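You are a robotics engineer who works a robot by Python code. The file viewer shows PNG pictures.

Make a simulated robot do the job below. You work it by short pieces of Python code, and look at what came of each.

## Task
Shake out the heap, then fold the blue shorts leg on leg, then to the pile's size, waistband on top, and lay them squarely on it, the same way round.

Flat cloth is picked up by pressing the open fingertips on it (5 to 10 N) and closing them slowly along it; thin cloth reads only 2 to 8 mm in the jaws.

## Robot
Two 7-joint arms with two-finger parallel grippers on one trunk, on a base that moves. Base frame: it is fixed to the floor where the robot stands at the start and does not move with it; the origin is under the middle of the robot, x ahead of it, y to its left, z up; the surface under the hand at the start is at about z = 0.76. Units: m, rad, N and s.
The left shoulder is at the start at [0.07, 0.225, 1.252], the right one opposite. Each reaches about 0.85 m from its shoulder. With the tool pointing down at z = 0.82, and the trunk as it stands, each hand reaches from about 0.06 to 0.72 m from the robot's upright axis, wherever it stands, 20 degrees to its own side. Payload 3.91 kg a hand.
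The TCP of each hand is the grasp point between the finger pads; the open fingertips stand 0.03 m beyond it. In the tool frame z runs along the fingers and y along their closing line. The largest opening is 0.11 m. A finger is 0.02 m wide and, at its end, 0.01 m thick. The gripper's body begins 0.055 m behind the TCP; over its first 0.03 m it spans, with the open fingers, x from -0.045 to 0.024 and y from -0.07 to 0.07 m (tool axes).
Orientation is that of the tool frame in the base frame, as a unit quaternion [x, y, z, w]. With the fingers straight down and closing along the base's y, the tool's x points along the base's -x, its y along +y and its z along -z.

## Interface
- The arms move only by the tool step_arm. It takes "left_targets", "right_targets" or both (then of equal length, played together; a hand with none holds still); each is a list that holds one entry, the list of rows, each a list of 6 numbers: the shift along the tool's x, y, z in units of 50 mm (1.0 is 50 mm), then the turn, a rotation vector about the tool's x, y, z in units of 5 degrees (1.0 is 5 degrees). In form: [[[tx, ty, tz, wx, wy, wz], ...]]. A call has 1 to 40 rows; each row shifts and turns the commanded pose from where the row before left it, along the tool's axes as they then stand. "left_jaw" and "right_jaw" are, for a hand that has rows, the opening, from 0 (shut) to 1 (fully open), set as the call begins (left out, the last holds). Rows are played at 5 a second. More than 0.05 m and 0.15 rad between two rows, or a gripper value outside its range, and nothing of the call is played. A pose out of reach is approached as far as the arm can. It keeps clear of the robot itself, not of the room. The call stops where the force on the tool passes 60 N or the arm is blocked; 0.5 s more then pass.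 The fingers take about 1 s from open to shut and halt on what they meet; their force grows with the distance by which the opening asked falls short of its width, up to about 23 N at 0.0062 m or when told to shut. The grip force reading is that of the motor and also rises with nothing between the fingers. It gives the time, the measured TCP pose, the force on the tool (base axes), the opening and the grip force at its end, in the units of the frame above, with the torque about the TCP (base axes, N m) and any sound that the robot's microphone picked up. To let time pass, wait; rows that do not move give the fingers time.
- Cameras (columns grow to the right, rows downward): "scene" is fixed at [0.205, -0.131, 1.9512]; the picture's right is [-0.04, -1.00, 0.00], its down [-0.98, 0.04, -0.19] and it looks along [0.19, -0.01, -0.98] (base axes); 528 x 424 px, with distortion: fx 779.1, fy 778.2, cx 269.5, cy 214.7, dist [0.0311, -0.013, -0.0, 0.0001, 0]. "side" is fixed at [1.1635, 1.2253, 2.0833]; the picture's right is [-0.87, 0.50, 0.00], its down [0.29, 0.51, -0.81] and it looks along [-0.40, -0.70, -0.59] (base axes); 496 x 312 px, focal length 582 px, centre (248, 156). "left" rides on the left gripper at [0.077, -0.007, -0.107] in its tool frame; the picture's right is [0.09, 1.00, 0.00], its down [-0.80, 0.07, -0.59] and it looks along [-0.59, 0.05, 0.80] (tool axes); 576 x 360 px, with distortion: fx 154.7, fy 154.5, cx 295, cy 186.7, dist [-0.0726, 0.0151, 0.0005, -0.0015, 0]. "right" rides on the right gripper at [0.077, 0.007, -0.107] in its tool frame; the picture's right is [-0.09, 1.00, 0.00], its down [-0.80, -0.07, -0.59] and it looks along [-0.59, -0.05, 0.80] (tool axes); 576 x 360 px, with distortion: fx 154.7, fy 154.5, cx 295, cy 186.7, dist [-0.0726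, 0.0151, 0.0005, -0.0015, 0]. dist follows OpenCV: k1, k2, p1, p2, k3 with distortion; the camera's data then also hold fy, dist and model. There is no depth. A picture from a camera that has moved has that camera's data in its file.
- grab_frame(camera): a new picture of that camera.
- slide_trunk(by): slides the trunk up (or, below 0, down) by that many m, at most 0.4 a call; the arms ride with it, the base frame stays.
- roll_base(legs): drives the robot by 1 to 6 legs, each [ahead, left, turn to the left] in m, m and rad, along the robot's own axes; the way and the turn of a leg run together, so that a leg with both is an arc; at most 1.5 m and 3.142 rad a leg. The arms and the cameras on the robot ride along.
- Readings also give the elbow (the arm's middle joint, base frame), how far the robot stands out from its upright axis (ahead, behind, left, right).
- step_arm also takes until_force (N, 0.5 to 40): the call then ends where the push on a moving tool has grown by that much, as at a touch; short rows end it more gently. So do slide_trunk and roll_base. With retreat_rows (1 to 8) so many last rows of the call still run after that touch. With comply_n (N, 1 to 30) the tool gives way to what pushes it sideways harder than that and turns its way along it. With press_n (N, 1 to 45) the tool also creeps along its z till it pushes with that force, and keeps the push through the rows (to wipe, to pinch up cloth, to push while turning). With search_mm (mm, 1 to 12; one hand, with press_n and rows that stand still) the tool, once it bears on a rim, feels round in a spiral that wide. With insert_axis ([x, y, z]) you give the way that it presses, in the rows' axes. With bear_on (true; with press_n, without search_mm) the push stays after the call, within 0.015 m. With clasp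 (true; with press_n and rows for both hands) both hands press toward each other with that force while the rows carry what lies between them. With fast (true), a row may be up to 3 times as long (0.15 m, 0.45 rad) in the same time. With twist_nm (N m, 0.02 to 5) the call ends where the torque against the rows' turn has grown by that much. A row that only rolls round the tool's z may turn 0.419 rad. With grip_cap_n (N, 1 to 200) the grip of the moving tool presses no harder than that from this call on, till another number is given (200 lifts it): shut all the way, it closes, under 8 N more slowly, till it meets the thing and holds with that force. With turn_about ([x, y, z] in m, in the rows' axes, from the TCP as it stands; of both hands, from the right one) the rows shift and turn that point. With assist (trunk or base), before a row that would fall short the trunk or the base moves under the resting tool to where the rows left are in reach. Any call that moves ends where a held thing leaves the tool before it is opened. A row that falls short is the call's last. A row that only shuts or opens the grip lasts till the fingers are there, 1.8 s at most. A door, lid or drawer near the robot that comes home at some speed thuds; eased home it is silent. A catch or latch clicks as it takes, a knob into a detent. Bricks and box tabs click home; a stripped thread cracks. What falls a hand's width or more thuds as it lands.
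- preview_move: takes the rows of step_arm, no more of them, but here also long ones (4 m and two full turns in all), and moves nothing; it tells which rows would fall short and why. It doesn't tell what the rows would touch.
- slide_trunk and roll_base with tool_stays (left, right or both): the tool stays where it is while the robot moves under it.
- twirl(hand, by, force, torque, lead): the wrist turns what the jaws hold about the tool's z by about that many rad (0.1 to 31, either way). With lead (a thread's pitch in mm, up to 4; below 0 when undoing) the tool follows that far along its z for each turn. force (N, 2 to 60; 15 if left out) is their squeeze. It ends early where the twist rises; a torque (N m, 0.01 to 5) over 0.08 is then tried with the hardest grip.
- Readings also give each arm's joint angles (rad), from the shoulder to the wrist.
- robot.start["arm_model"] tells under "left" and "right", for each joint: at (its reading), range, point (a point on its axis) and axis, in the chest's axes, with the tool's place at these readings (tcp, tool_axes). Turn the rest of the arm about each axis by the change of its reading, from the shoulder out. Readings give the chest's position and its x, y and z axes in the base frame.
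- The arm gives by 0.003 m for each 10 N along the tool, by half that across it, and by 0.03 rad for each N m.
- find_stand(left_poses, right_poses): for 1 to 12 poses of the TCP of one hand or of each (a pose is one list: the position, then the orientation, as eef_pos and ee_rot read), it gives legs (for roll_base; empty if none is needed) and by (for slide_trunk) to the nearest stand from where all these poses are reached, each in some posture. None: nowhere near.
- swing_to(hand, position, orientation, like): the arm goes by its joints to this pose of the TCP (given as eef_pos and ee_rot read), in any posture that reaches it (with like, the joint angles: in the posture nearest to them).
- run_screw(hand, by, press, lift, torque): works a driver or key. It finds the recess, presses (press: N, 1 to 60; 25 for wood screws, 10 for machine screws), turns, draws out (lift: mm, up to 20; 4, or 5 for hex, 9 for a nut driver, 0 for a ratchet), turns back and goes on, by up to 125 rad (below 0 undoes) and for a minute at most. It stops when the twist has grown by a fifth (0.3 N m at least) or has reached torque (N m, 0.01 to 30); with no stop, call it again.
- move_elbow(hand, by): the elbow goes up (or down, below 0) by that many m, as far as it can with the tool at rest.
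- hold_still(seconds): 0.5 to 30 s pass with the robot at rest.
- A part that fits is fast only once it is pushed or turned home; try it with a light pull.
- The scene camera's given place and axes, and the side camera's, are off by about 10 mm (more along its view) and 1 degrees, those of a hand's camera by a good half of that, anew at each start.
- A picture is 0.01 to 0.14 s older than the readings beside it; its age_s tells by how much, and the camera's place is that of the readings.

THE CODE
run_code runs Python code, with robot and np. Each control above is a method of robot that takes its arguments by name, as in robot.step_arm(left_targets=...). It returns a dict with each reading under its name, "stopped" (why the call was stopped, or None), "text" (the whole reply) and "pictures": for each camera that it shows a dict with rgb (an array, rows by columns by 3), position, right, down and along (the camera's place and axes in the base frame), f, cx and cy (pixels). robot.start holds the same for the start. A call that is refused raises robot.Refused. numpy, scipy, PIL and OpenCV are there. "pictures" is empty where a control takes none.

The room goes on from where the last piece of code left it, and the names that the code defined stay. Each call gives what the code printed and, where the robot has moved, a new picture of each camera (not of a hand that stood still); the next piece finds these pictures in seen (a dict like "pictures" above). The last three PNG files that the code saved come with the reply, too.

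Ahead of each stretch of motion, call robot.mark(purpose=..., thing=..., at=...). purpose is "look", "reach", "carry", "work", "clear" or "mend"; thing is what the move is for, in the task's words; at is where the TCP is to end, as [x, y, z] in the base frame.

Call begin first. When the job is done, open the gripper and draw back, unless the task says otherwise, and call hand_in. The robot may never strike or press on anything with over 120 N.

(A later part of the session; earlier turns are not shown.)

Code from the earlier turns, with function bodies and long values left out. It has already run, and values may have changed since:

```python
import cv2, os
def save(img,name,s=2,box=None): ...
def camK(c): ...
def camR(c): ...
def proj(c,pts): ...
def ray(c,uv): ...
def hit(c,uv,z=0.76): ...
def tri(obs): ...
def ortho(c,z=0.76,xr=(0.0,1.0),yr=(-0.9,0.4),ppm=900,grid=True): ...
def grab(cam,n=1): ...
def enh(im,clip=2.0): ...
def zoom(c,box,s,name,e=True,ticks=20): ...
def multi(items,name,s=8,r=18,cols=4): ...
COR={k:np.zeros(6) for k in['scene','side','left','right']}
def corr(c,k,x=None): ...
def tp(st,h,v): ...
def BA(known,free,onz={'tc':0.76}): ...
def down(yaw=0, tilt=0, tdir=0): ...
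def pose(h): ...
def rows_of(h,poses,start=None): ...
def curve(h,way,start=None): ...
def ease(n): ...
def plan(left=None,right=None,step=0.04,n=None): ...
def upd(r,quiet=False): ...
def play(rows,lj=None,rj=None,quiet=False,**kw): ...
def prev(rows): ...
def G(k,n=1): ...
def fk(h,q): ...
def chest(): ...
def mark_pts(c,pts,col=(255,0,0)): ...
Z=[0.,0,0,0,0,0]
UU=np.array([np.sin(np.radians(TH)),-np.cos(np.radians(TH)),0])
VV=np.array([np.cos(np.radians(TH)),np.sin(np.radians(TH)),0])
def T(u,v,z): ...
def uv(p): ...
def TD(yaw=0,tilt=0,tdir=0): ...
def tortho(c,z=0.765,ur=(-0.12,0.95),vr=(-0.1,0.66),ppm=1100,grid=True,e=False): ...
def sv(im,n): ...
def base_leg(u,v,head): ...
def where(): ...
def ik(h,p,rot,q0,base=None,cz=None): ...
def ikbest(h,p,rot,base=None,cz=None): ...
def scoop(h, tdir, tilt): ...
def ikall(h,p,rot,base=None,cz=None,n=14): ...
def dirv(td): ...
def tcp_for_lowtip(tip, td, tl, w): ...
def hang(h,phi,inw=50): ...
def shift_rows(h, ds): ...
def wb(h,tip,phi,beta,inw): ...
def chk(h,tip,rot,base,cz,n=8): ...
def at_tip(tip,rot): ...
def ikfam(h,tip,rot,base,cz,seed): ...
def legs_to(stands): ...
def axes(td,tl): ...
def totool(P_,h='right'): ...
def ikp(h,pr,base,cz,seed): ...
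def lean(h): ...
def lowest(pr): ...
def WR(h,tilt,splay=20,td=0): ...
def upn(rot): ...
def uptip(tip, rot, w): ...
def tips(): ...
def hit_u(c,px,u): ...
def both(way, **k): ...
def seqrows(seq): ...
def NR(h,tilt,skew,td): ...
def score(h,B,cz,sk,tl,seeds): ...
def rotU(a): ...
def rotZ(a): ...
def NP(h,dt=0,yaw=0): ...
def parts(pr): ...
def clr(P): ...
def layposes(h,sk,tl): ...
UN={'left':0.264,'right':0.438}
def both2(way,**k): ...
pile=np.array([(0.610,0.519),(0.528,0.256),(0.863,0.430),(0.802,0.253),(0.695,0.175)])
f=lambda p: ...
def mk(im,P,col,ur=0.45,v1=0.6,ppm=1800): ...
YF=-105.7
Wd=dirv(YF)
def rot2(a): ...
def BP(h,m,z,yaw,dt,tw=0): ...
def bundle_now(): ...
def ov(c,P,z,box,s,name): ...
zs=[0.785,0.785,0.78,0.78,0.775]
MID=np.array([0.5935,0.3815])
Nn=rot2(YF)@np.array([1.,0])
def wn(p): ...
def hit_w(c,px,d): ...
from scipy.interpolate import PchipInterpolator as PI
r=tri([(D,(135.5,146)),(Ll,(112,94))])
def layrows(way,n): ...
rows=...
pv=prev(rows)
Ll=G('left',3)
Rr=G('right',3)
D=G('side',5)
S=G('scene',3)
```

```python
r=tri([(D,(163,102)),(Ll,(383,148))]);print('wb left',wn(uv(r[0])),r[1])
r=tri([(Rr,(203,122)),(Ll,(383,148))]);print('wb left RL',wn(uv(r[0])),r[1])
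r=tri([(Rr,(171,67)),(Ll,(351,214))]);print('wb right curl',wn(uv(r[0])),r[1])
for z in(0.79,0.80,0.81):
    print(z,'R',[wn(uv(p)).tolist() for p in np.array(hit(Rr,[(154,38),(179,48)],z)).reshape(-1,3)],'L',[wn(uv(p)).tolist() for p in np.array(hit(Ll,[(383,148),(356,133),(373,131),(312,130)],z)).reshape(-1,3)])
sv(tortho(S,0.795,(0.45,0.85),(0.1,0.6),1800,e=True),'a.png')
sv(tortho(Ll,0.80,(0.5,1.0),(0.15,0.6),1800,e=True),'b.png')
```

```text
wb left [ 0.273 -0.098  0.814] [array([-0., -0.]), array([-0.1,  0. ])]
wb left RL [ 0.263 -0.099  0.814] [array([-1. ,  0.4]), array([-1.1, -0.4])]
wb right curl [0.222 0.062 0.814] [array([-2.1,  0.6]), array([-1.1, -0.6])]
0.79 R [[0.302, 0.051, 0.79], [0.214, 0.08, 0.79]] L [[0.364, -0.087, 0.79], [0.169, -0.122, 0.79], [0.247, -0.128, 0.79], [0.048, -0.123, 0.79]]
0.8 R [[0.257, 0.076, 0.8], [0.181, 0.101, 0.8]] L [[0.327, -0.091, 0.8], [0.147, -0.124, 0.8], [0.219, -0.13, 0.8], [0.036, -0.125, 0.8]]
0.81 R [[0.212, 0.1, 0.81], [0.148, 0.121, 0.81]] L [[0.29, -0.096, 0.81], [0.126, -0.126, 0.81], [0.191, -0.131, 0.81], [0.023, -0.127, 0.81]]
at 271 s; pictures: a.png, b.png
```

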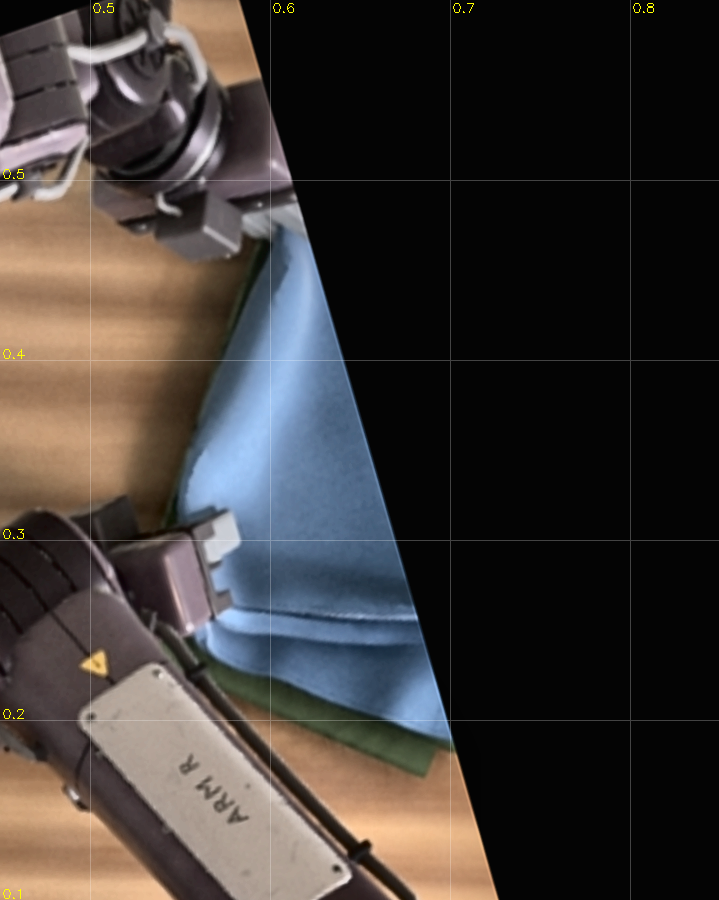

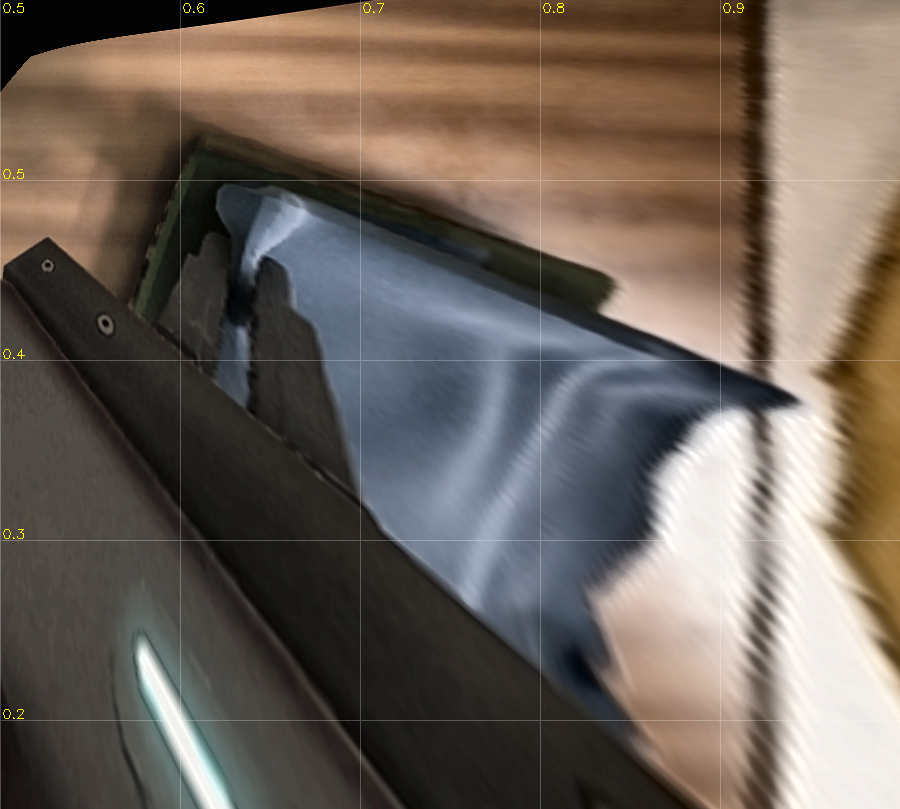

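```python
W3=Wd[0]*UU+Wd[1]*VV;N3=Nn[0]*UU+Nn[1]*VV;EZ=np.array([0,0,1.])
P0={h:pose(h) for h in UN}
set_={'left':-0.006*W3-0.002*N3-0.006*EZ,'right':-0.002*W3-0.002*N3-0.005*EZ}
r1={h:rows_of(h,[(P0[h][0]+set_[h]*s,P0[h][1]) for s in(0.35,0.75,1)]) for h in UN}
out={'left':-W3,'right':-W3*np.cos(np.radians(25))+N3*np.sin(np.radians(25))}
def relposes(h):
    p,rt=P0[h][0]+set_[h],P0[h][1];n=upn(rt);L=[]
    for a,b,c in[(0.0,0,0),(0.005,0,0),(0.012,0,0),(0.016,0.003,0),(0.017,0.014,0),(0.017,0.032,0),(0.017,0.052,0.002),(0.017,0.070,0.010),(0.017,0.083,0.028),(0.017,0.090,0.052),(0.017,0.092,0.070)]:
        L.append((p+a*n+b*out[h]+c*EZ,rt))
    return L
r2={h:rows_of(h,relposes(h),start=(P0[h][0]+set_[h],P0[h][1])) for h in UN}
pv=prev({h:r1[h]+r2[h] for h in UN})
```

```text
every row is in reach
at 271 s; pictures: scene, side
```

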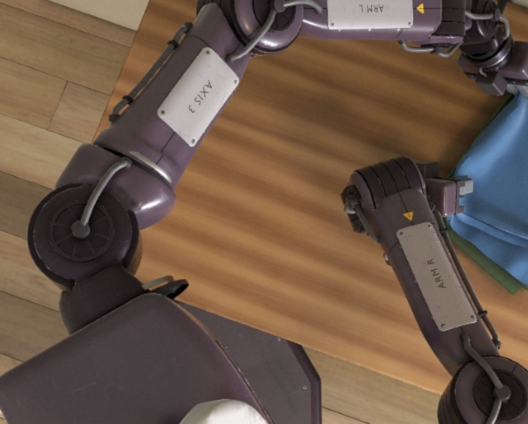

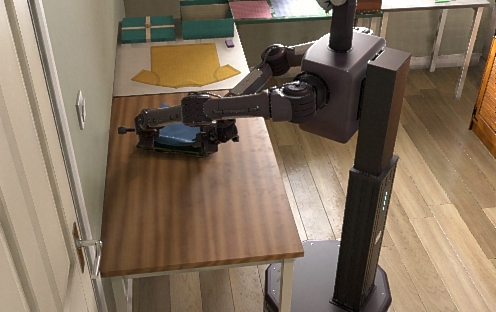

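```python
out['left']=-W3*np.cos(np.radians(14))+N3*np.sin(np.radians(14))
play(r1,quiet=True)
robot.mark(purpose='clear',thing='folded blue shorts on the pile',at=relposes('left')[-1][0].tolist())
play({'left':[Z],'right':[Z]},lj=0.18,rj=0.18,quiet=True);tips()
P0={h:pose(h) for h in UN};set_={h:np.zeros(3) for h in UN}
def relposes(h):
    p,rt=P0[h];n=upn(rt);L=[]
    for a,b,c in[(0.003,0,0),(0.008,0.001,0),(0.011,0.005,0),(0.012,0.016,0),(0.012,0.033,0),(0.012,0.052,0.002),(0.012,0.070,0.010),(0.012,0.083,0.028),(0.012,0.090,0.052),(0.012,0.092,0.070)]:
        L.append((p+a*n+b*out[h]+c*EZ,rt))
    return L
r2={h:rows_of(h,relposes(h)) for h in UN}
pv=prev(r2)
if 'every row' in pv['text']:
    play(r2,lj=0.42,rj=0.42);tips()
Ll=G('left',3);Rr=G('right',3);D=G('side',5);S=G('scene',3)
sv(tortho(Ll,0.80,(0.5,1.0),(0.12,0.6),1800,e=True),'a.png');zoom(Rr,(100,0,400,230),3.6,'b.png');zoom(Ll,(180,50,420,230),4.4,'c.png')
```

```text
left upper [0.6254 0.468  0.8111] lower [0.6113 0.4706 0.7979] F uvz [-1.2 -0.7  3.9]
right upper [0.5751 0.3027 0.8133] lower [0.5606 0.3033 0.7992] F uvz [ 2.  -2.  -1.2]
every row is in reach
t 281.9 stopped None
  left [0.6126, -0.459, 0.9043] F [-0.8, 0.7, 2.5] w 0.0463 gf 0.1 q [1.7, 0.887, -2.173, 1.318, -0.347, 0.456, -0.305]
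  right [0.4445, -0.3434, 0.9026] F [-3.6, -0.1, -3.1] w 0.0462 gf 0.0 q [0.876, -0.15, -1.45, 1.422, -0.312, -1.728, 0.813]
left upper [0.5521 0.4675 0.8982] lower [0.5188 0.4737 0.8667] F uvz [-0.4 -1.   2.5]
right upper [0.5034 0.2869 0.8997] lower [0.4698 0.2882 0.8679] F uvz [ 1.4 -3.3 -3.1]
at 282 s; pictures: scene, right, left, side, a.png, b.png, c.png
```

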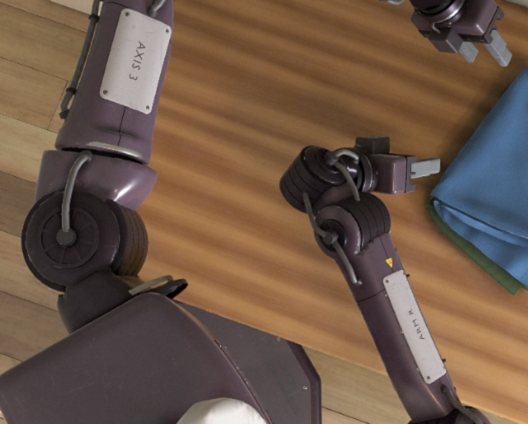

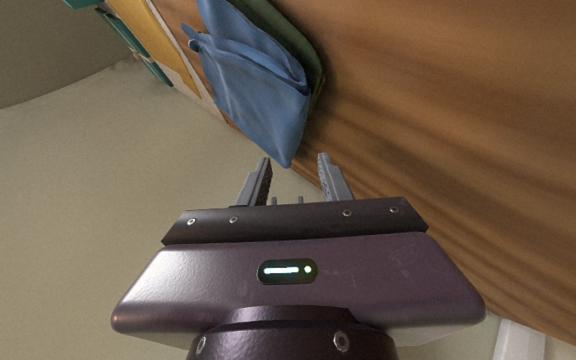

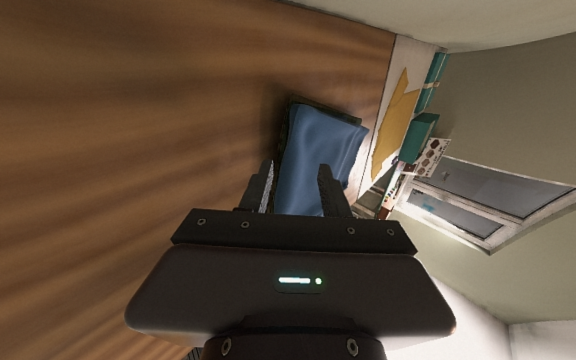

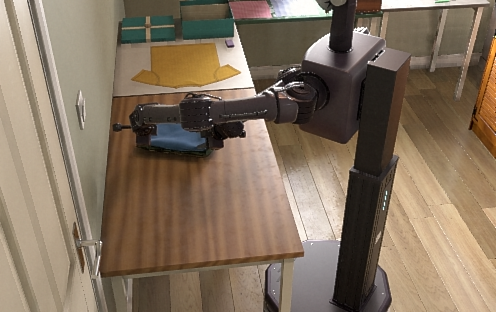

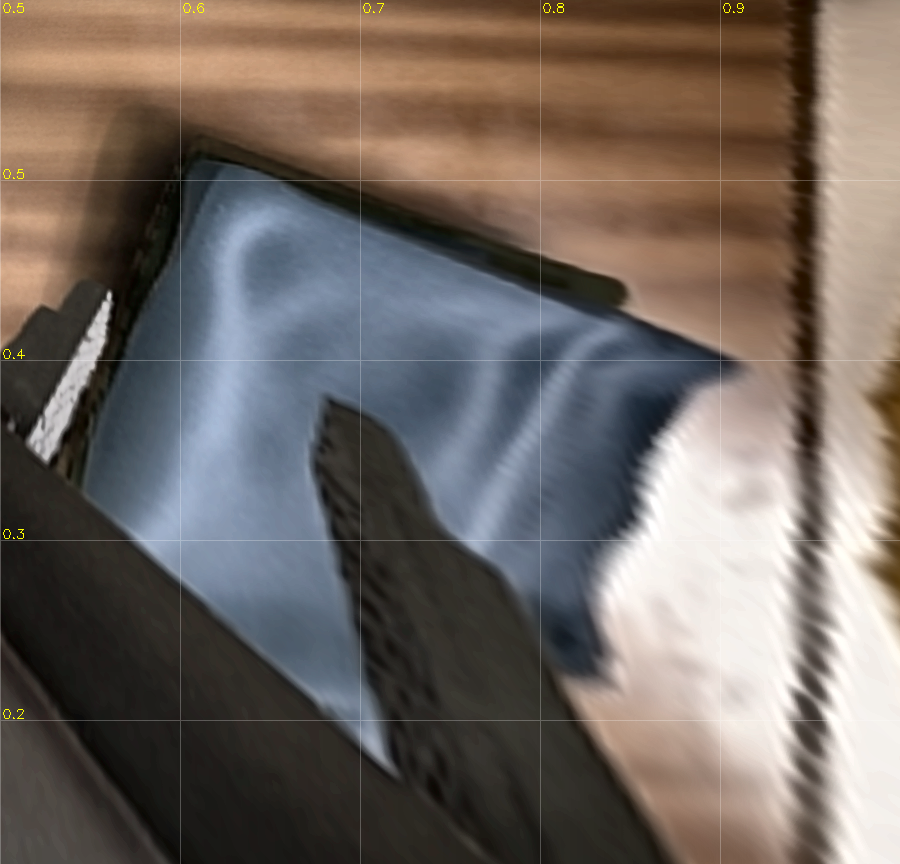

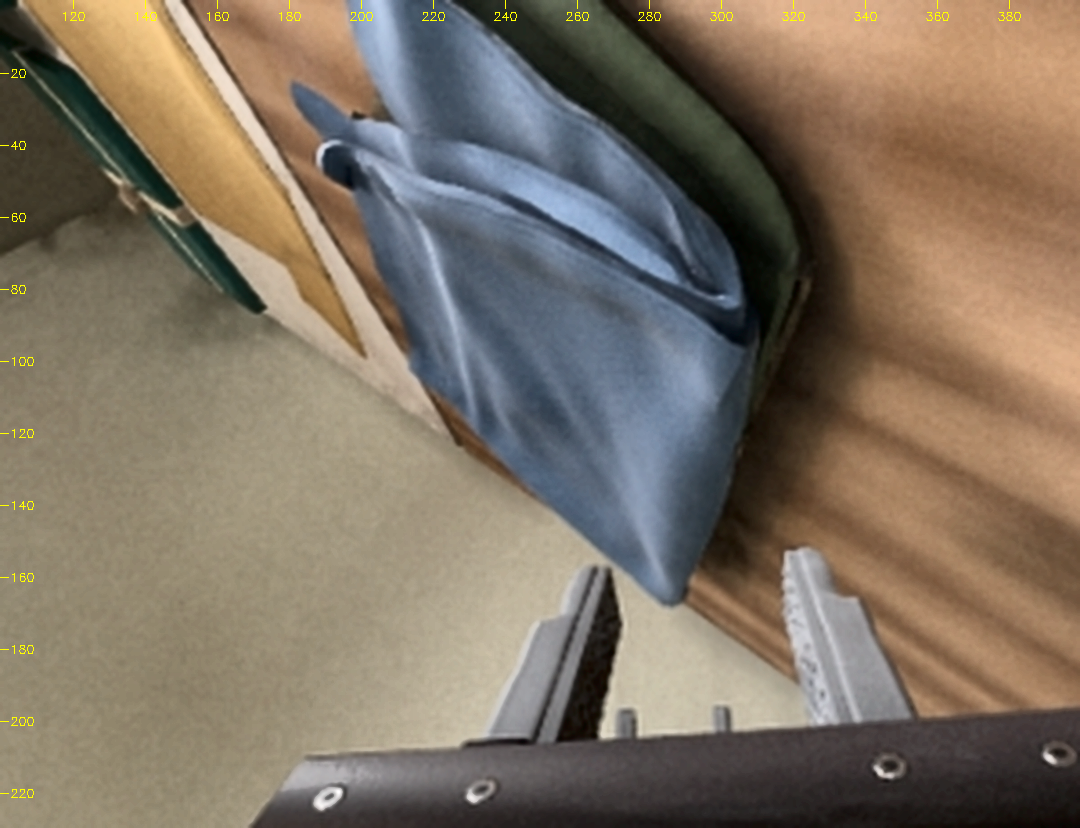

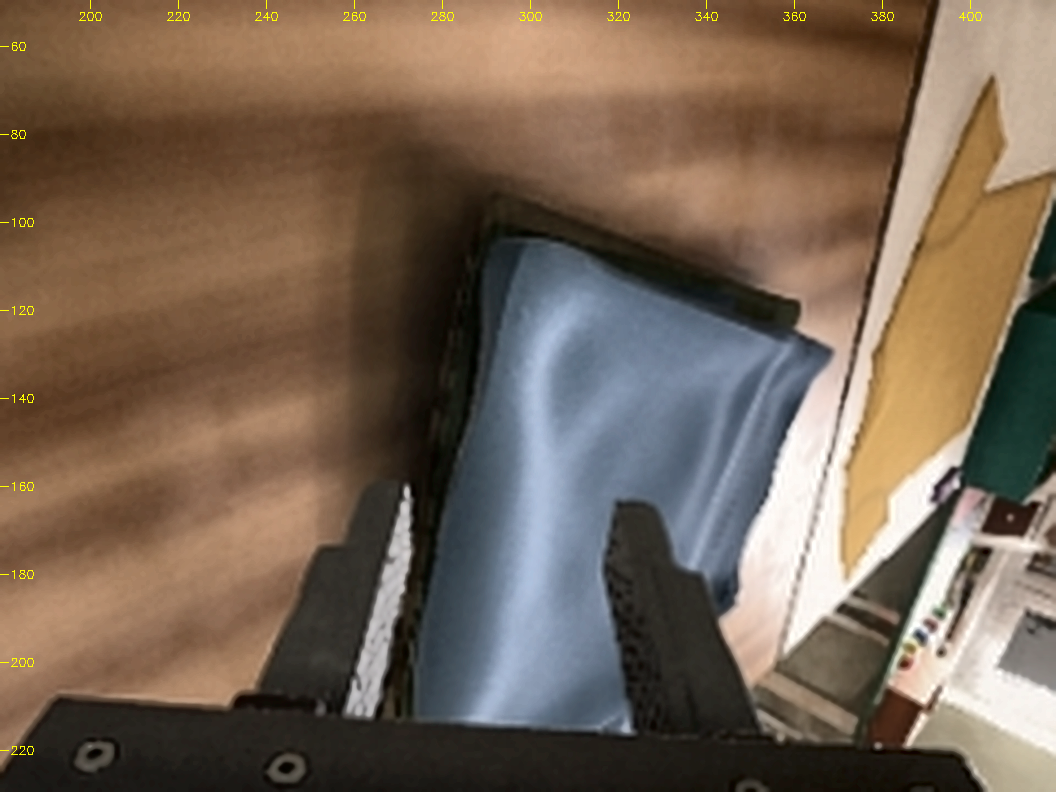

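```python
endL=at_tip((0.53,0.28,1.07),NP('left',-12,-52));endR=at_tip((0.67,0.09,1.05),NP('right',-12,-48))
robot.mark(purpose='clear',thing='folded blue shorts on the pile',at=endL[0].tolist())
rows=plan(left=[at_tip((0.525,0.40,0.99),NP('left',-9,-78)),endL],right=[at_tip((0.55,0.20,0.985),NP('right',-9,-82)),endR],step=0.04)
pv=prev(rows)
if 'every row' in pv['text']:
    play(rows,lj=0.8,rj=0.8);tips()
Ll=G('left',5);Rr=G('right',5);D=G('side',8);S=G('scene',3)
zoom(D,(120,85,240,170),9,'a.png')
sv(tortho(Ll,0.80,(0.46,0.96),(0.1,0.6),1800,e=True),'b.png');sv(tortho(Rr,0.80,(0.46,0.96),(0.1,0.6),1800,e=True),'c.png')
```

```text
right hand would fall short: row 7, 11 (row 7: the arm would meet the robot's body; short by 0.007 m and 0.017 rad; another posture of the arm reaches the last pose; with assist the robot looks for a place from which the rows are in reach)
at 282 s; pictures: scene, side, a.png, b.png, c.png
```

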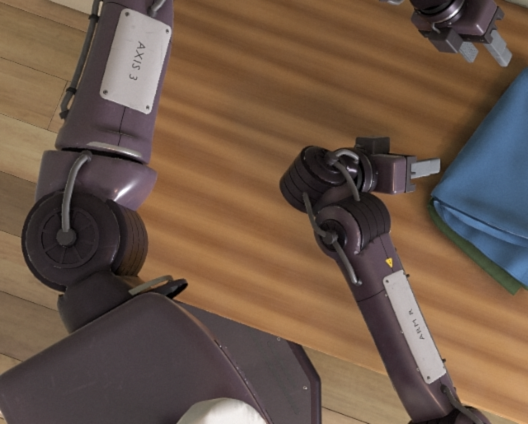

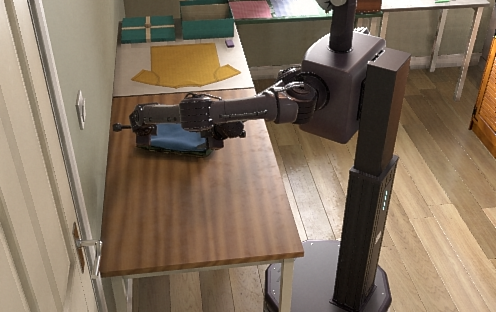

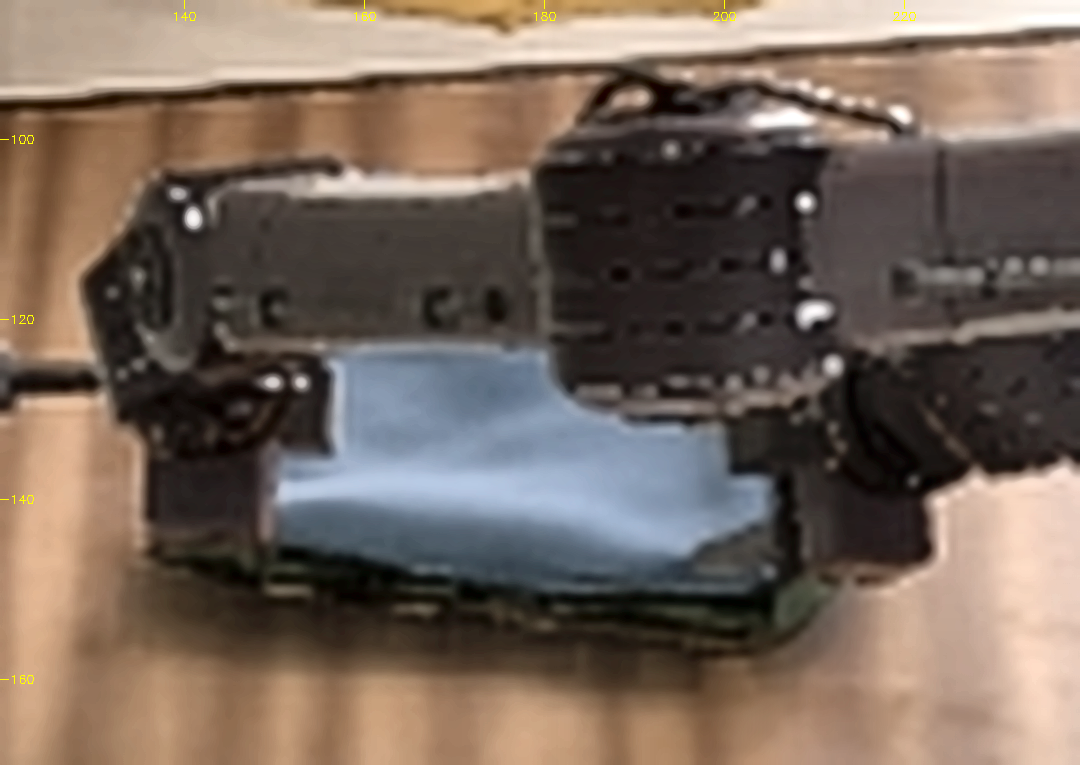

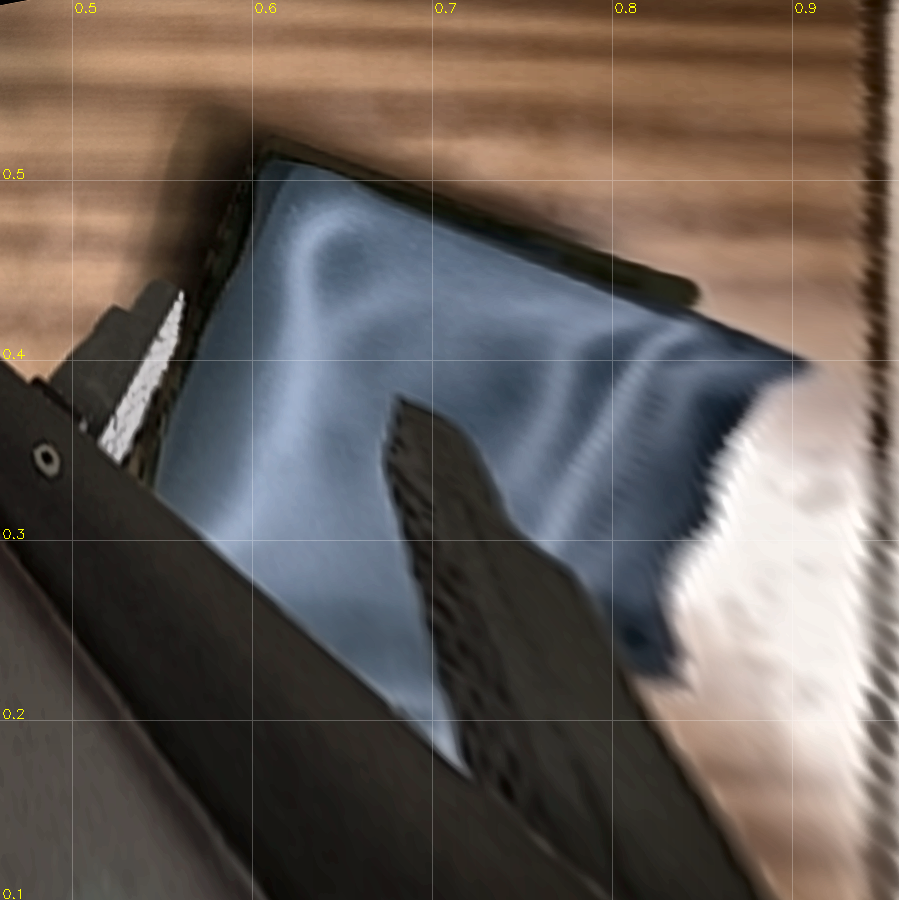

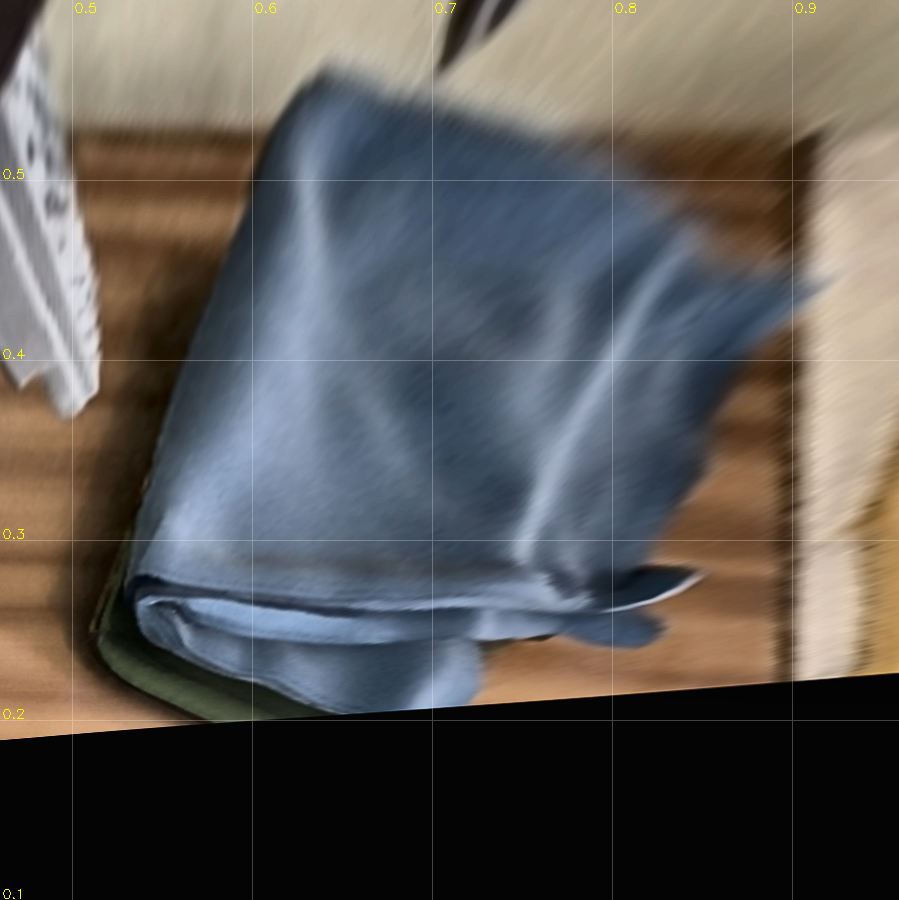

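```python
endL=at_tip((0.56,0.29,1.09),NP('left',-10,-52));endR=at_tip((0.75,0.13,1.07),NP('right',-10,-50))
robot.mark(purpose='clear',thing='folded blue shorts on the pile',at=endL[0].tolist())
rows=plan(left=[at_tip((0.54,0.41,0.99),NP('left',-9,-80)),endL],right=[at_tip((0.605,0.24,0.985),NP('right',-9,-80)),endR],step=0.04)
pv=prev(rows)
if 'every row' in pv['text']:
    play(rows,lj=0.8,rj=0.8);tips()
    Ll=G('left',5);Rr=G('right',5);D=G('side',8);S=G('scene',3)
    zoom(D,(120,85,240,170),9,'a.png')
    sv(tortho(Ll,0.80,(0.46,0.96),(0.1,0.6),1800,e=True),'b.png');sv(tortho(Rr,0.80,(0.46,0.96),(0.1,0.6),1800,e=True),'c.png')
```

```text
every row is in reach
t 286.0 stopped None
  left [0.4169, -0.4182, 1.1133] F [-1.4, 0.2, 1.7] w 0.0876 gf 0.0 q [2.203, 0.663, -1.859, 2.082, -1.262, -0.208, 1.234]
  right [0.1861, -0.5485, 1.0888] F [-2.7, -0.7, -2.4] w 0.0883 gf 0.0 q [0.867, 0.986, -0.489, 2.026, -1.258, -0.11, 0.457]
left upper [0.5879 0.309  1.1188] lower [0.5352 0.2679 1.0622] F uvz [ 0.3 -1.4  1.7]
right upper [0.7693 0.1567 1.0985] lower [0.7306 0.1024 1.0406] F uvz [ 1.6 -2.3 -2.4]
at 286 s; pictures: scene, right, left, side, a.png, b.png, c.png
```

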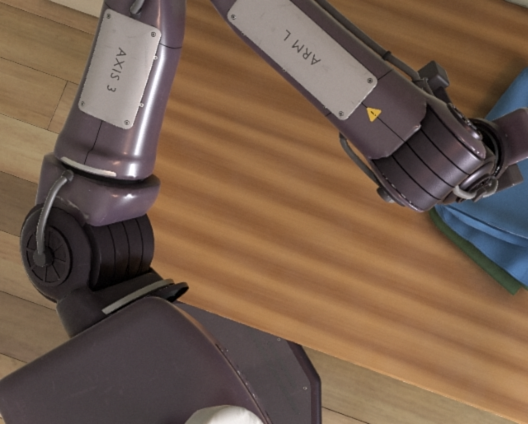

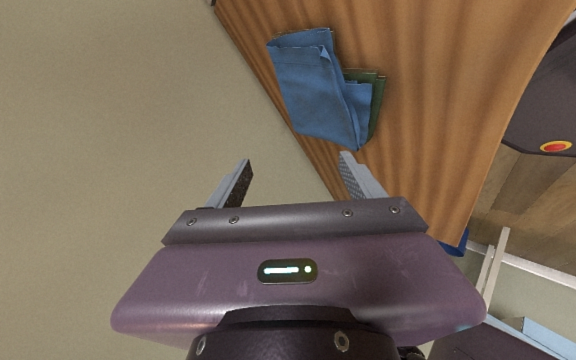

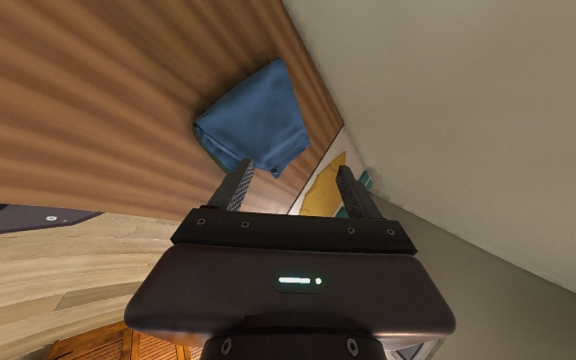

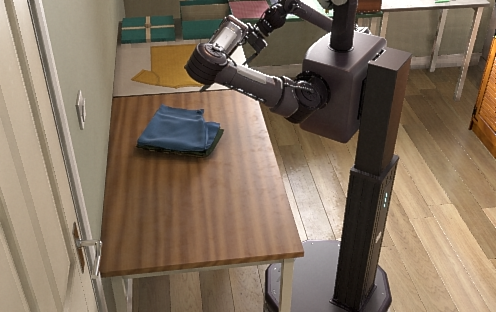

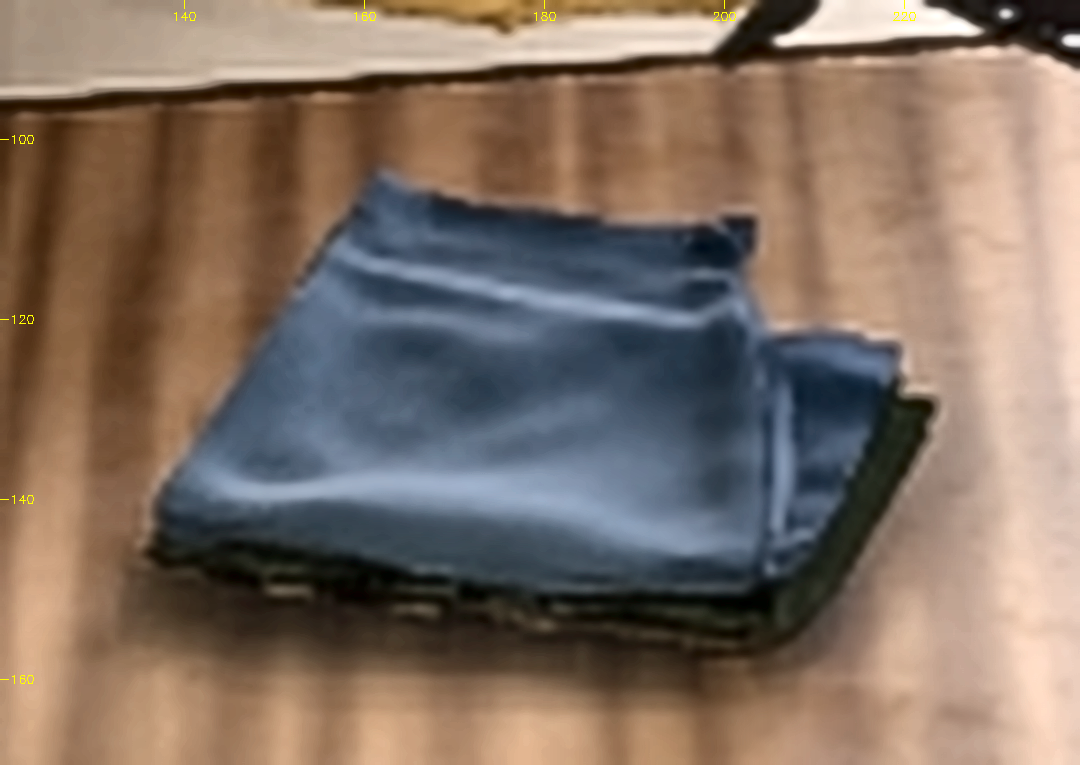

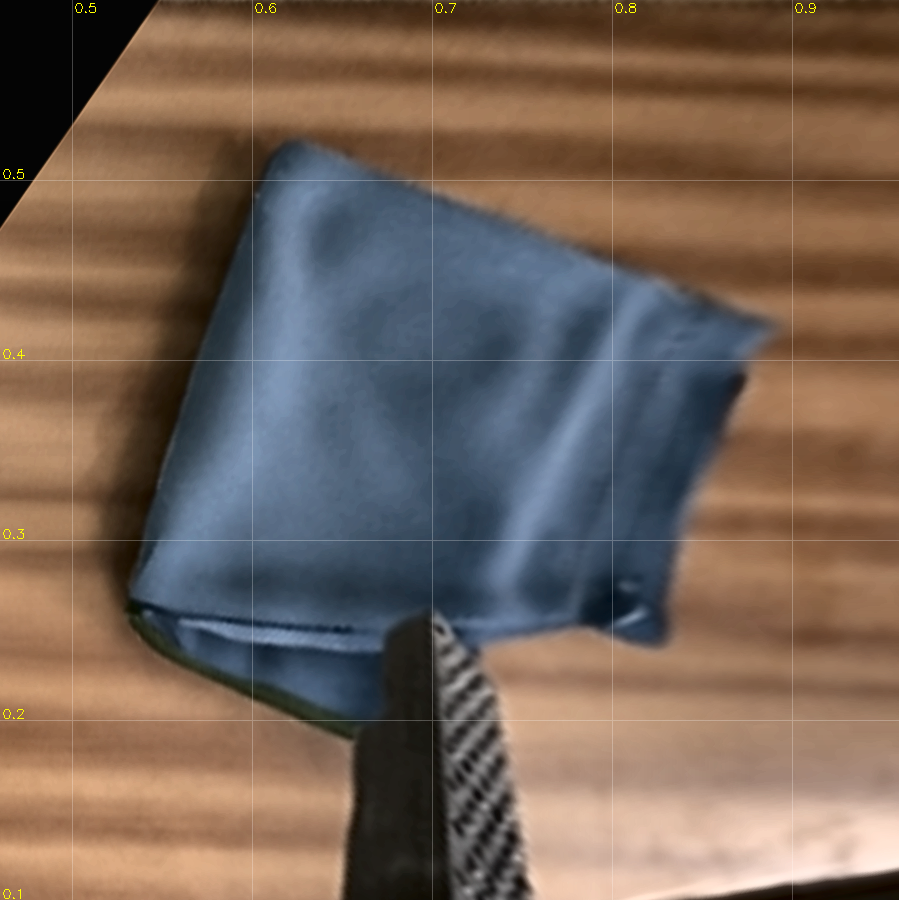

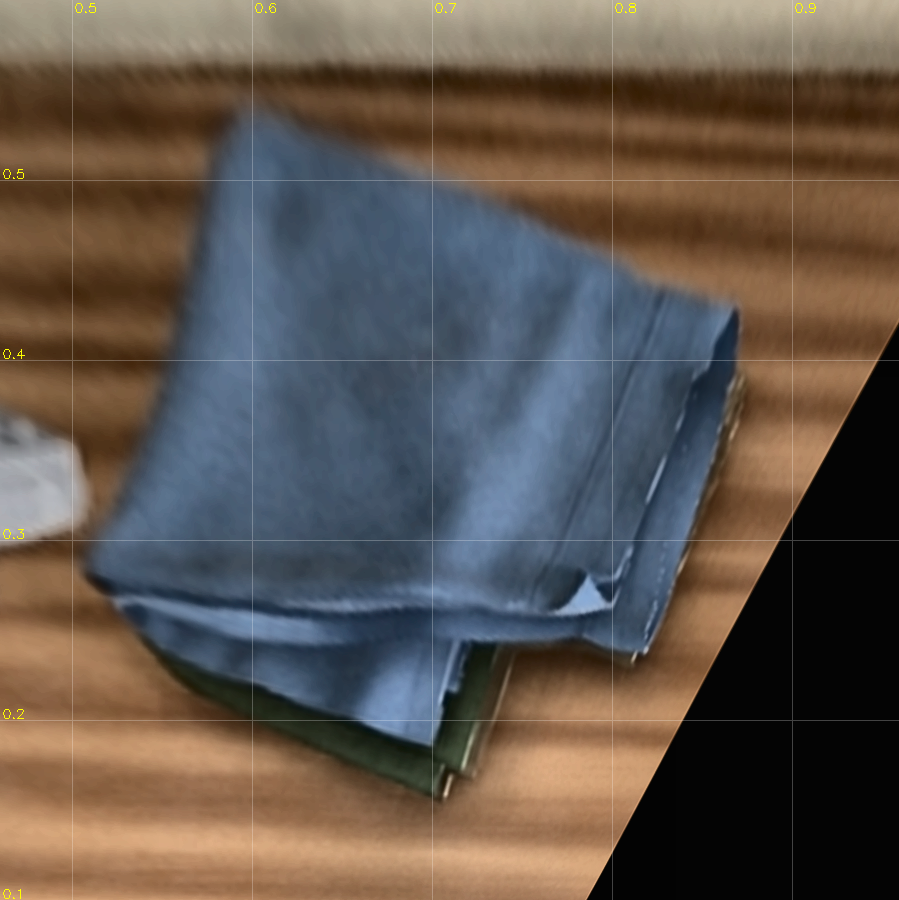

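```python
obs={'nose L':[(D,(137,142)),(Ll,(281,58)),(Rr,(293,131))],'nose R':[(D,(204,148)),(Ll,(194,123)),(Rr,(357,149))],'wb L':[(D,(162,104)),(Ll,(310,146)),(Rr,(267,44))],'wb R':[(D,(203,109)),(Ll,(277,178)),(Rr,(330,28))],'leg':[(D,(219.5,123)),(Rr,(371,84))]}
pl={'nose L':(0.616,0.517),'nose R':(0.530,0.256),'wb L':(0.866,0.432),'wb R':(0.804,0.253),'leg':(0.703,0.177)}
Bq=[];Pq=[]
for k,o in obs.items():
    p,e=tri(o);q=uv(p);Bq.append(q[:2]);Pq.append(pl[k]);print(k,q.round(3),'off',(q[:2]-pl[k]).round(3),[a.tolist() for a in e])
Bq,Pq=np.array(Bq),np.array(Pq);Hh=(Pq-Pq.mean(0)).T@(Bq-Bq.mean(0))
print('shift',(Bq.mean(0)-Pq.mean(0)).round(3),'turn',round(np.degrees(np.arctan2(Hh[0,1]-Hh[1,0],Hh[0,0]+Hh[1,1])),1))
print('blue len',np.linalg.norm((Bq[2]+Bq[3])/2-(Bq[0]+Bq[1])/2).round(3),'wid',np.linalg.norm(Bq[0]-Bq[1]).round(3),'pile len',np.linalg.norm((Pq[2]+Pq[3])/2-(Pq[0]+Pq[1])/2).round(3),'wid',np.linalg.norm(Pq[0]-Pq[1]).round(3))
print('green leg corner',uv(tri([(D,(223.5,129)),(Rr,(385,78))])[0]).round(3))
zoom(Rr,(250,15,400,165),6.5,'a.png');zoom(Ll,(180,45,325,190),6.5,'b.png')
sv(cv2.resize(D['rgb'],None,fx=2.2,fy=2.2,interpolation=cv2.INTER_CUBIC),'c.png')
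```

```text
nose L [0.608 0.511 0.816] off [-0.008 -0.006] [[-0.5, -1.3], [-0.2, -1.2], [1.2, -0.6]]
nose R [0.529 0.264 0.813] off [-0.001  0.008] [[-0.7, -0.2], [-0.4, 0.5], [0.5, -0.0]]
wb L [0.868 0.406 0.815] off [ 0.002 -0.026] [[-0.1, -0.2], [-1.1, -0.1], [-1.2, -0.0]]
wb R [0.821 0.24  0.803] off [ 0.017 -0.013] [[-0.2, -0.0], [-2.0, 0.5], [-3.5, -0.3]]
leg [0.701 0.184 0.805] off [-0.002  0.007] [[-0.0, -0.0], [0.1, -0.0]]
shift [ 0.002 -0.006] turn -1.6
blue len 0.283 wid 0.26 pile len 0.266 wid 0.275
green leg corner [0.695 0.168 0.778]
at 286 s; pictures: a.png, b.png, c.png
```

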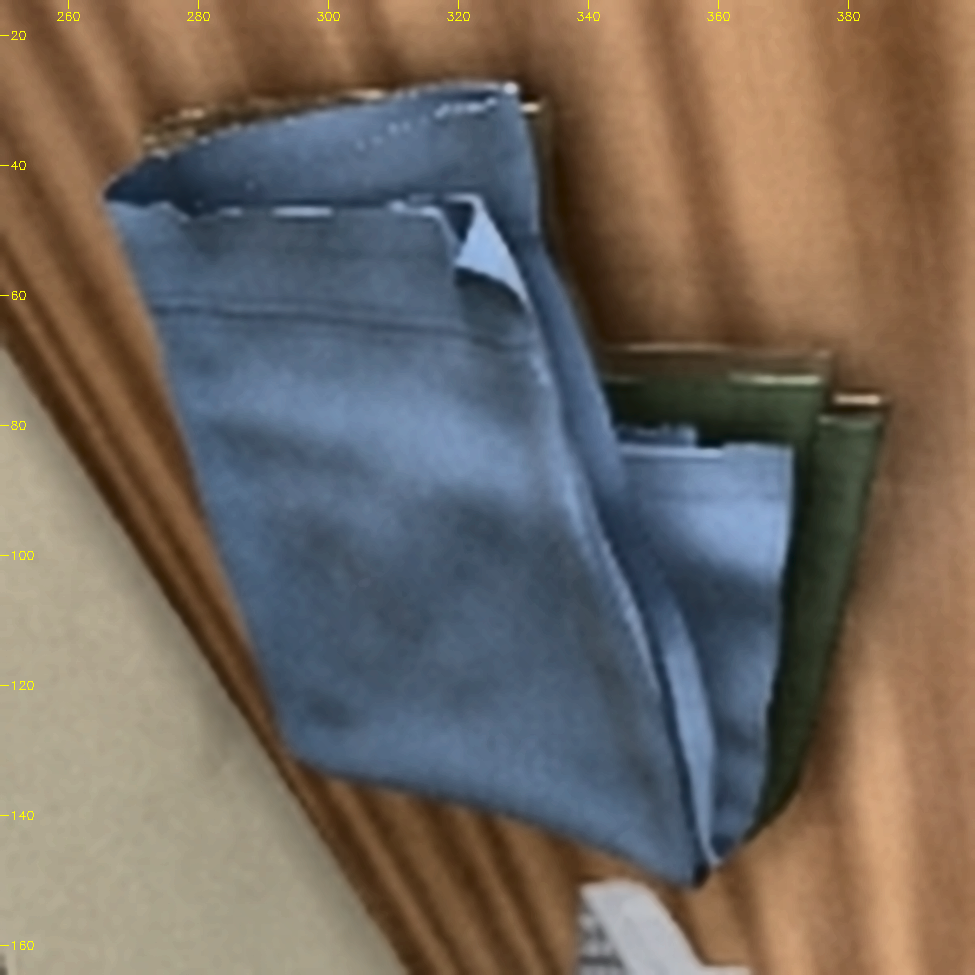

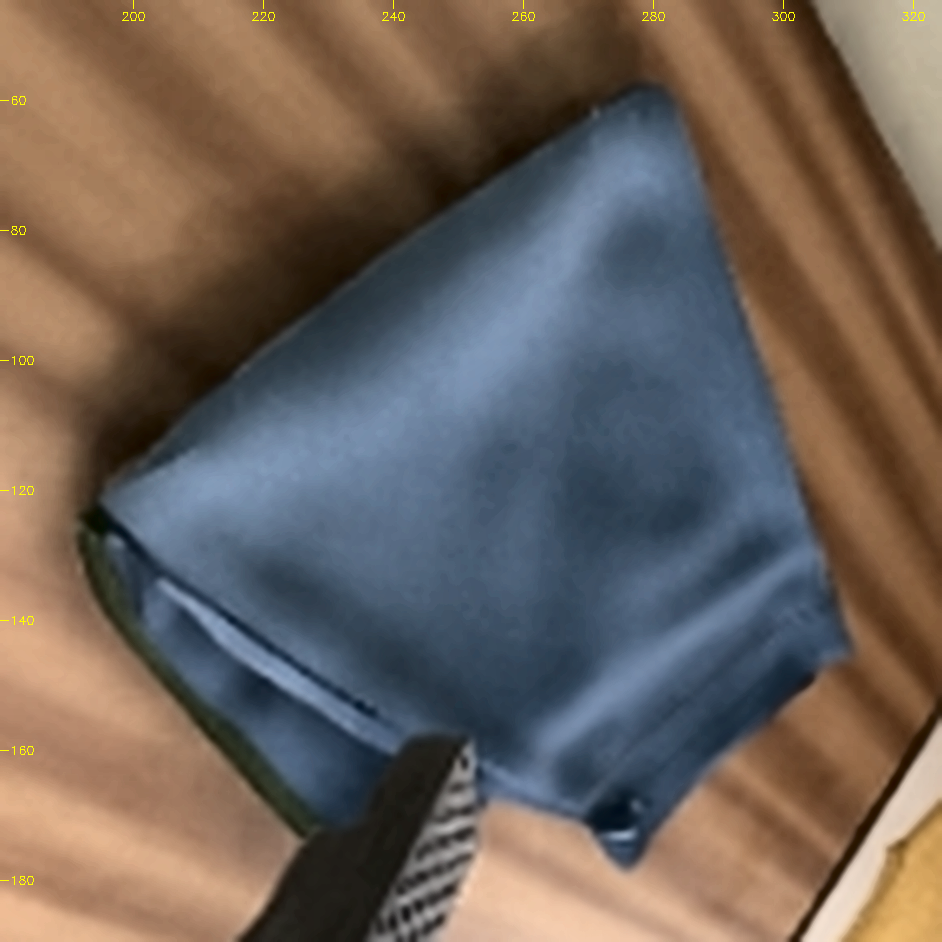

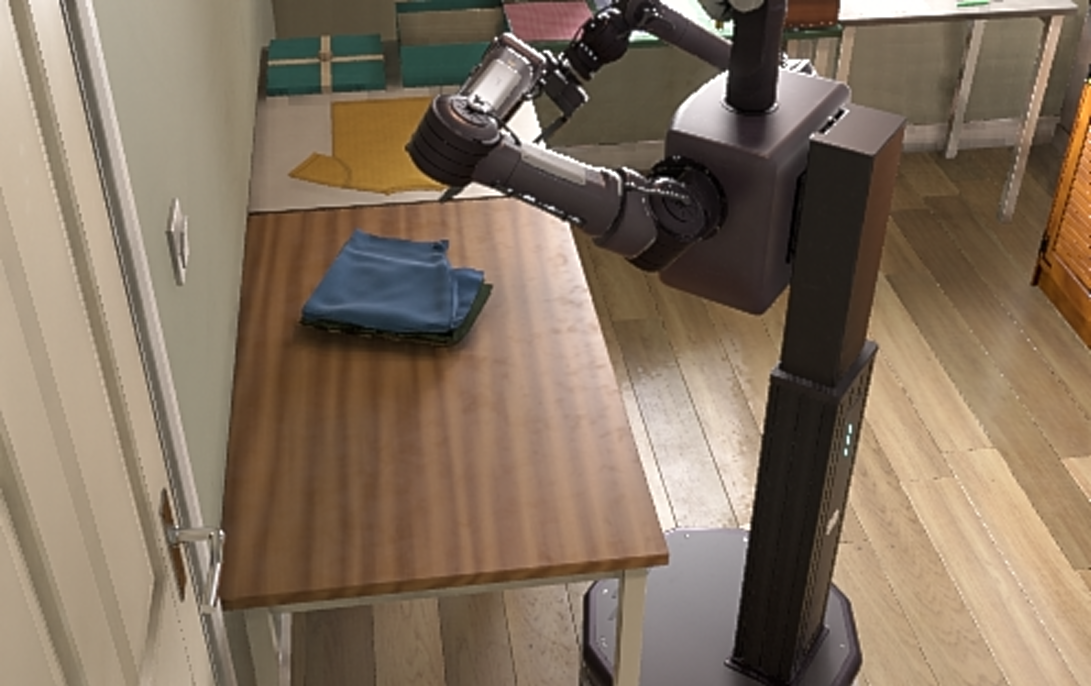

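Request:
hand_in()

```text
Handed in.
```

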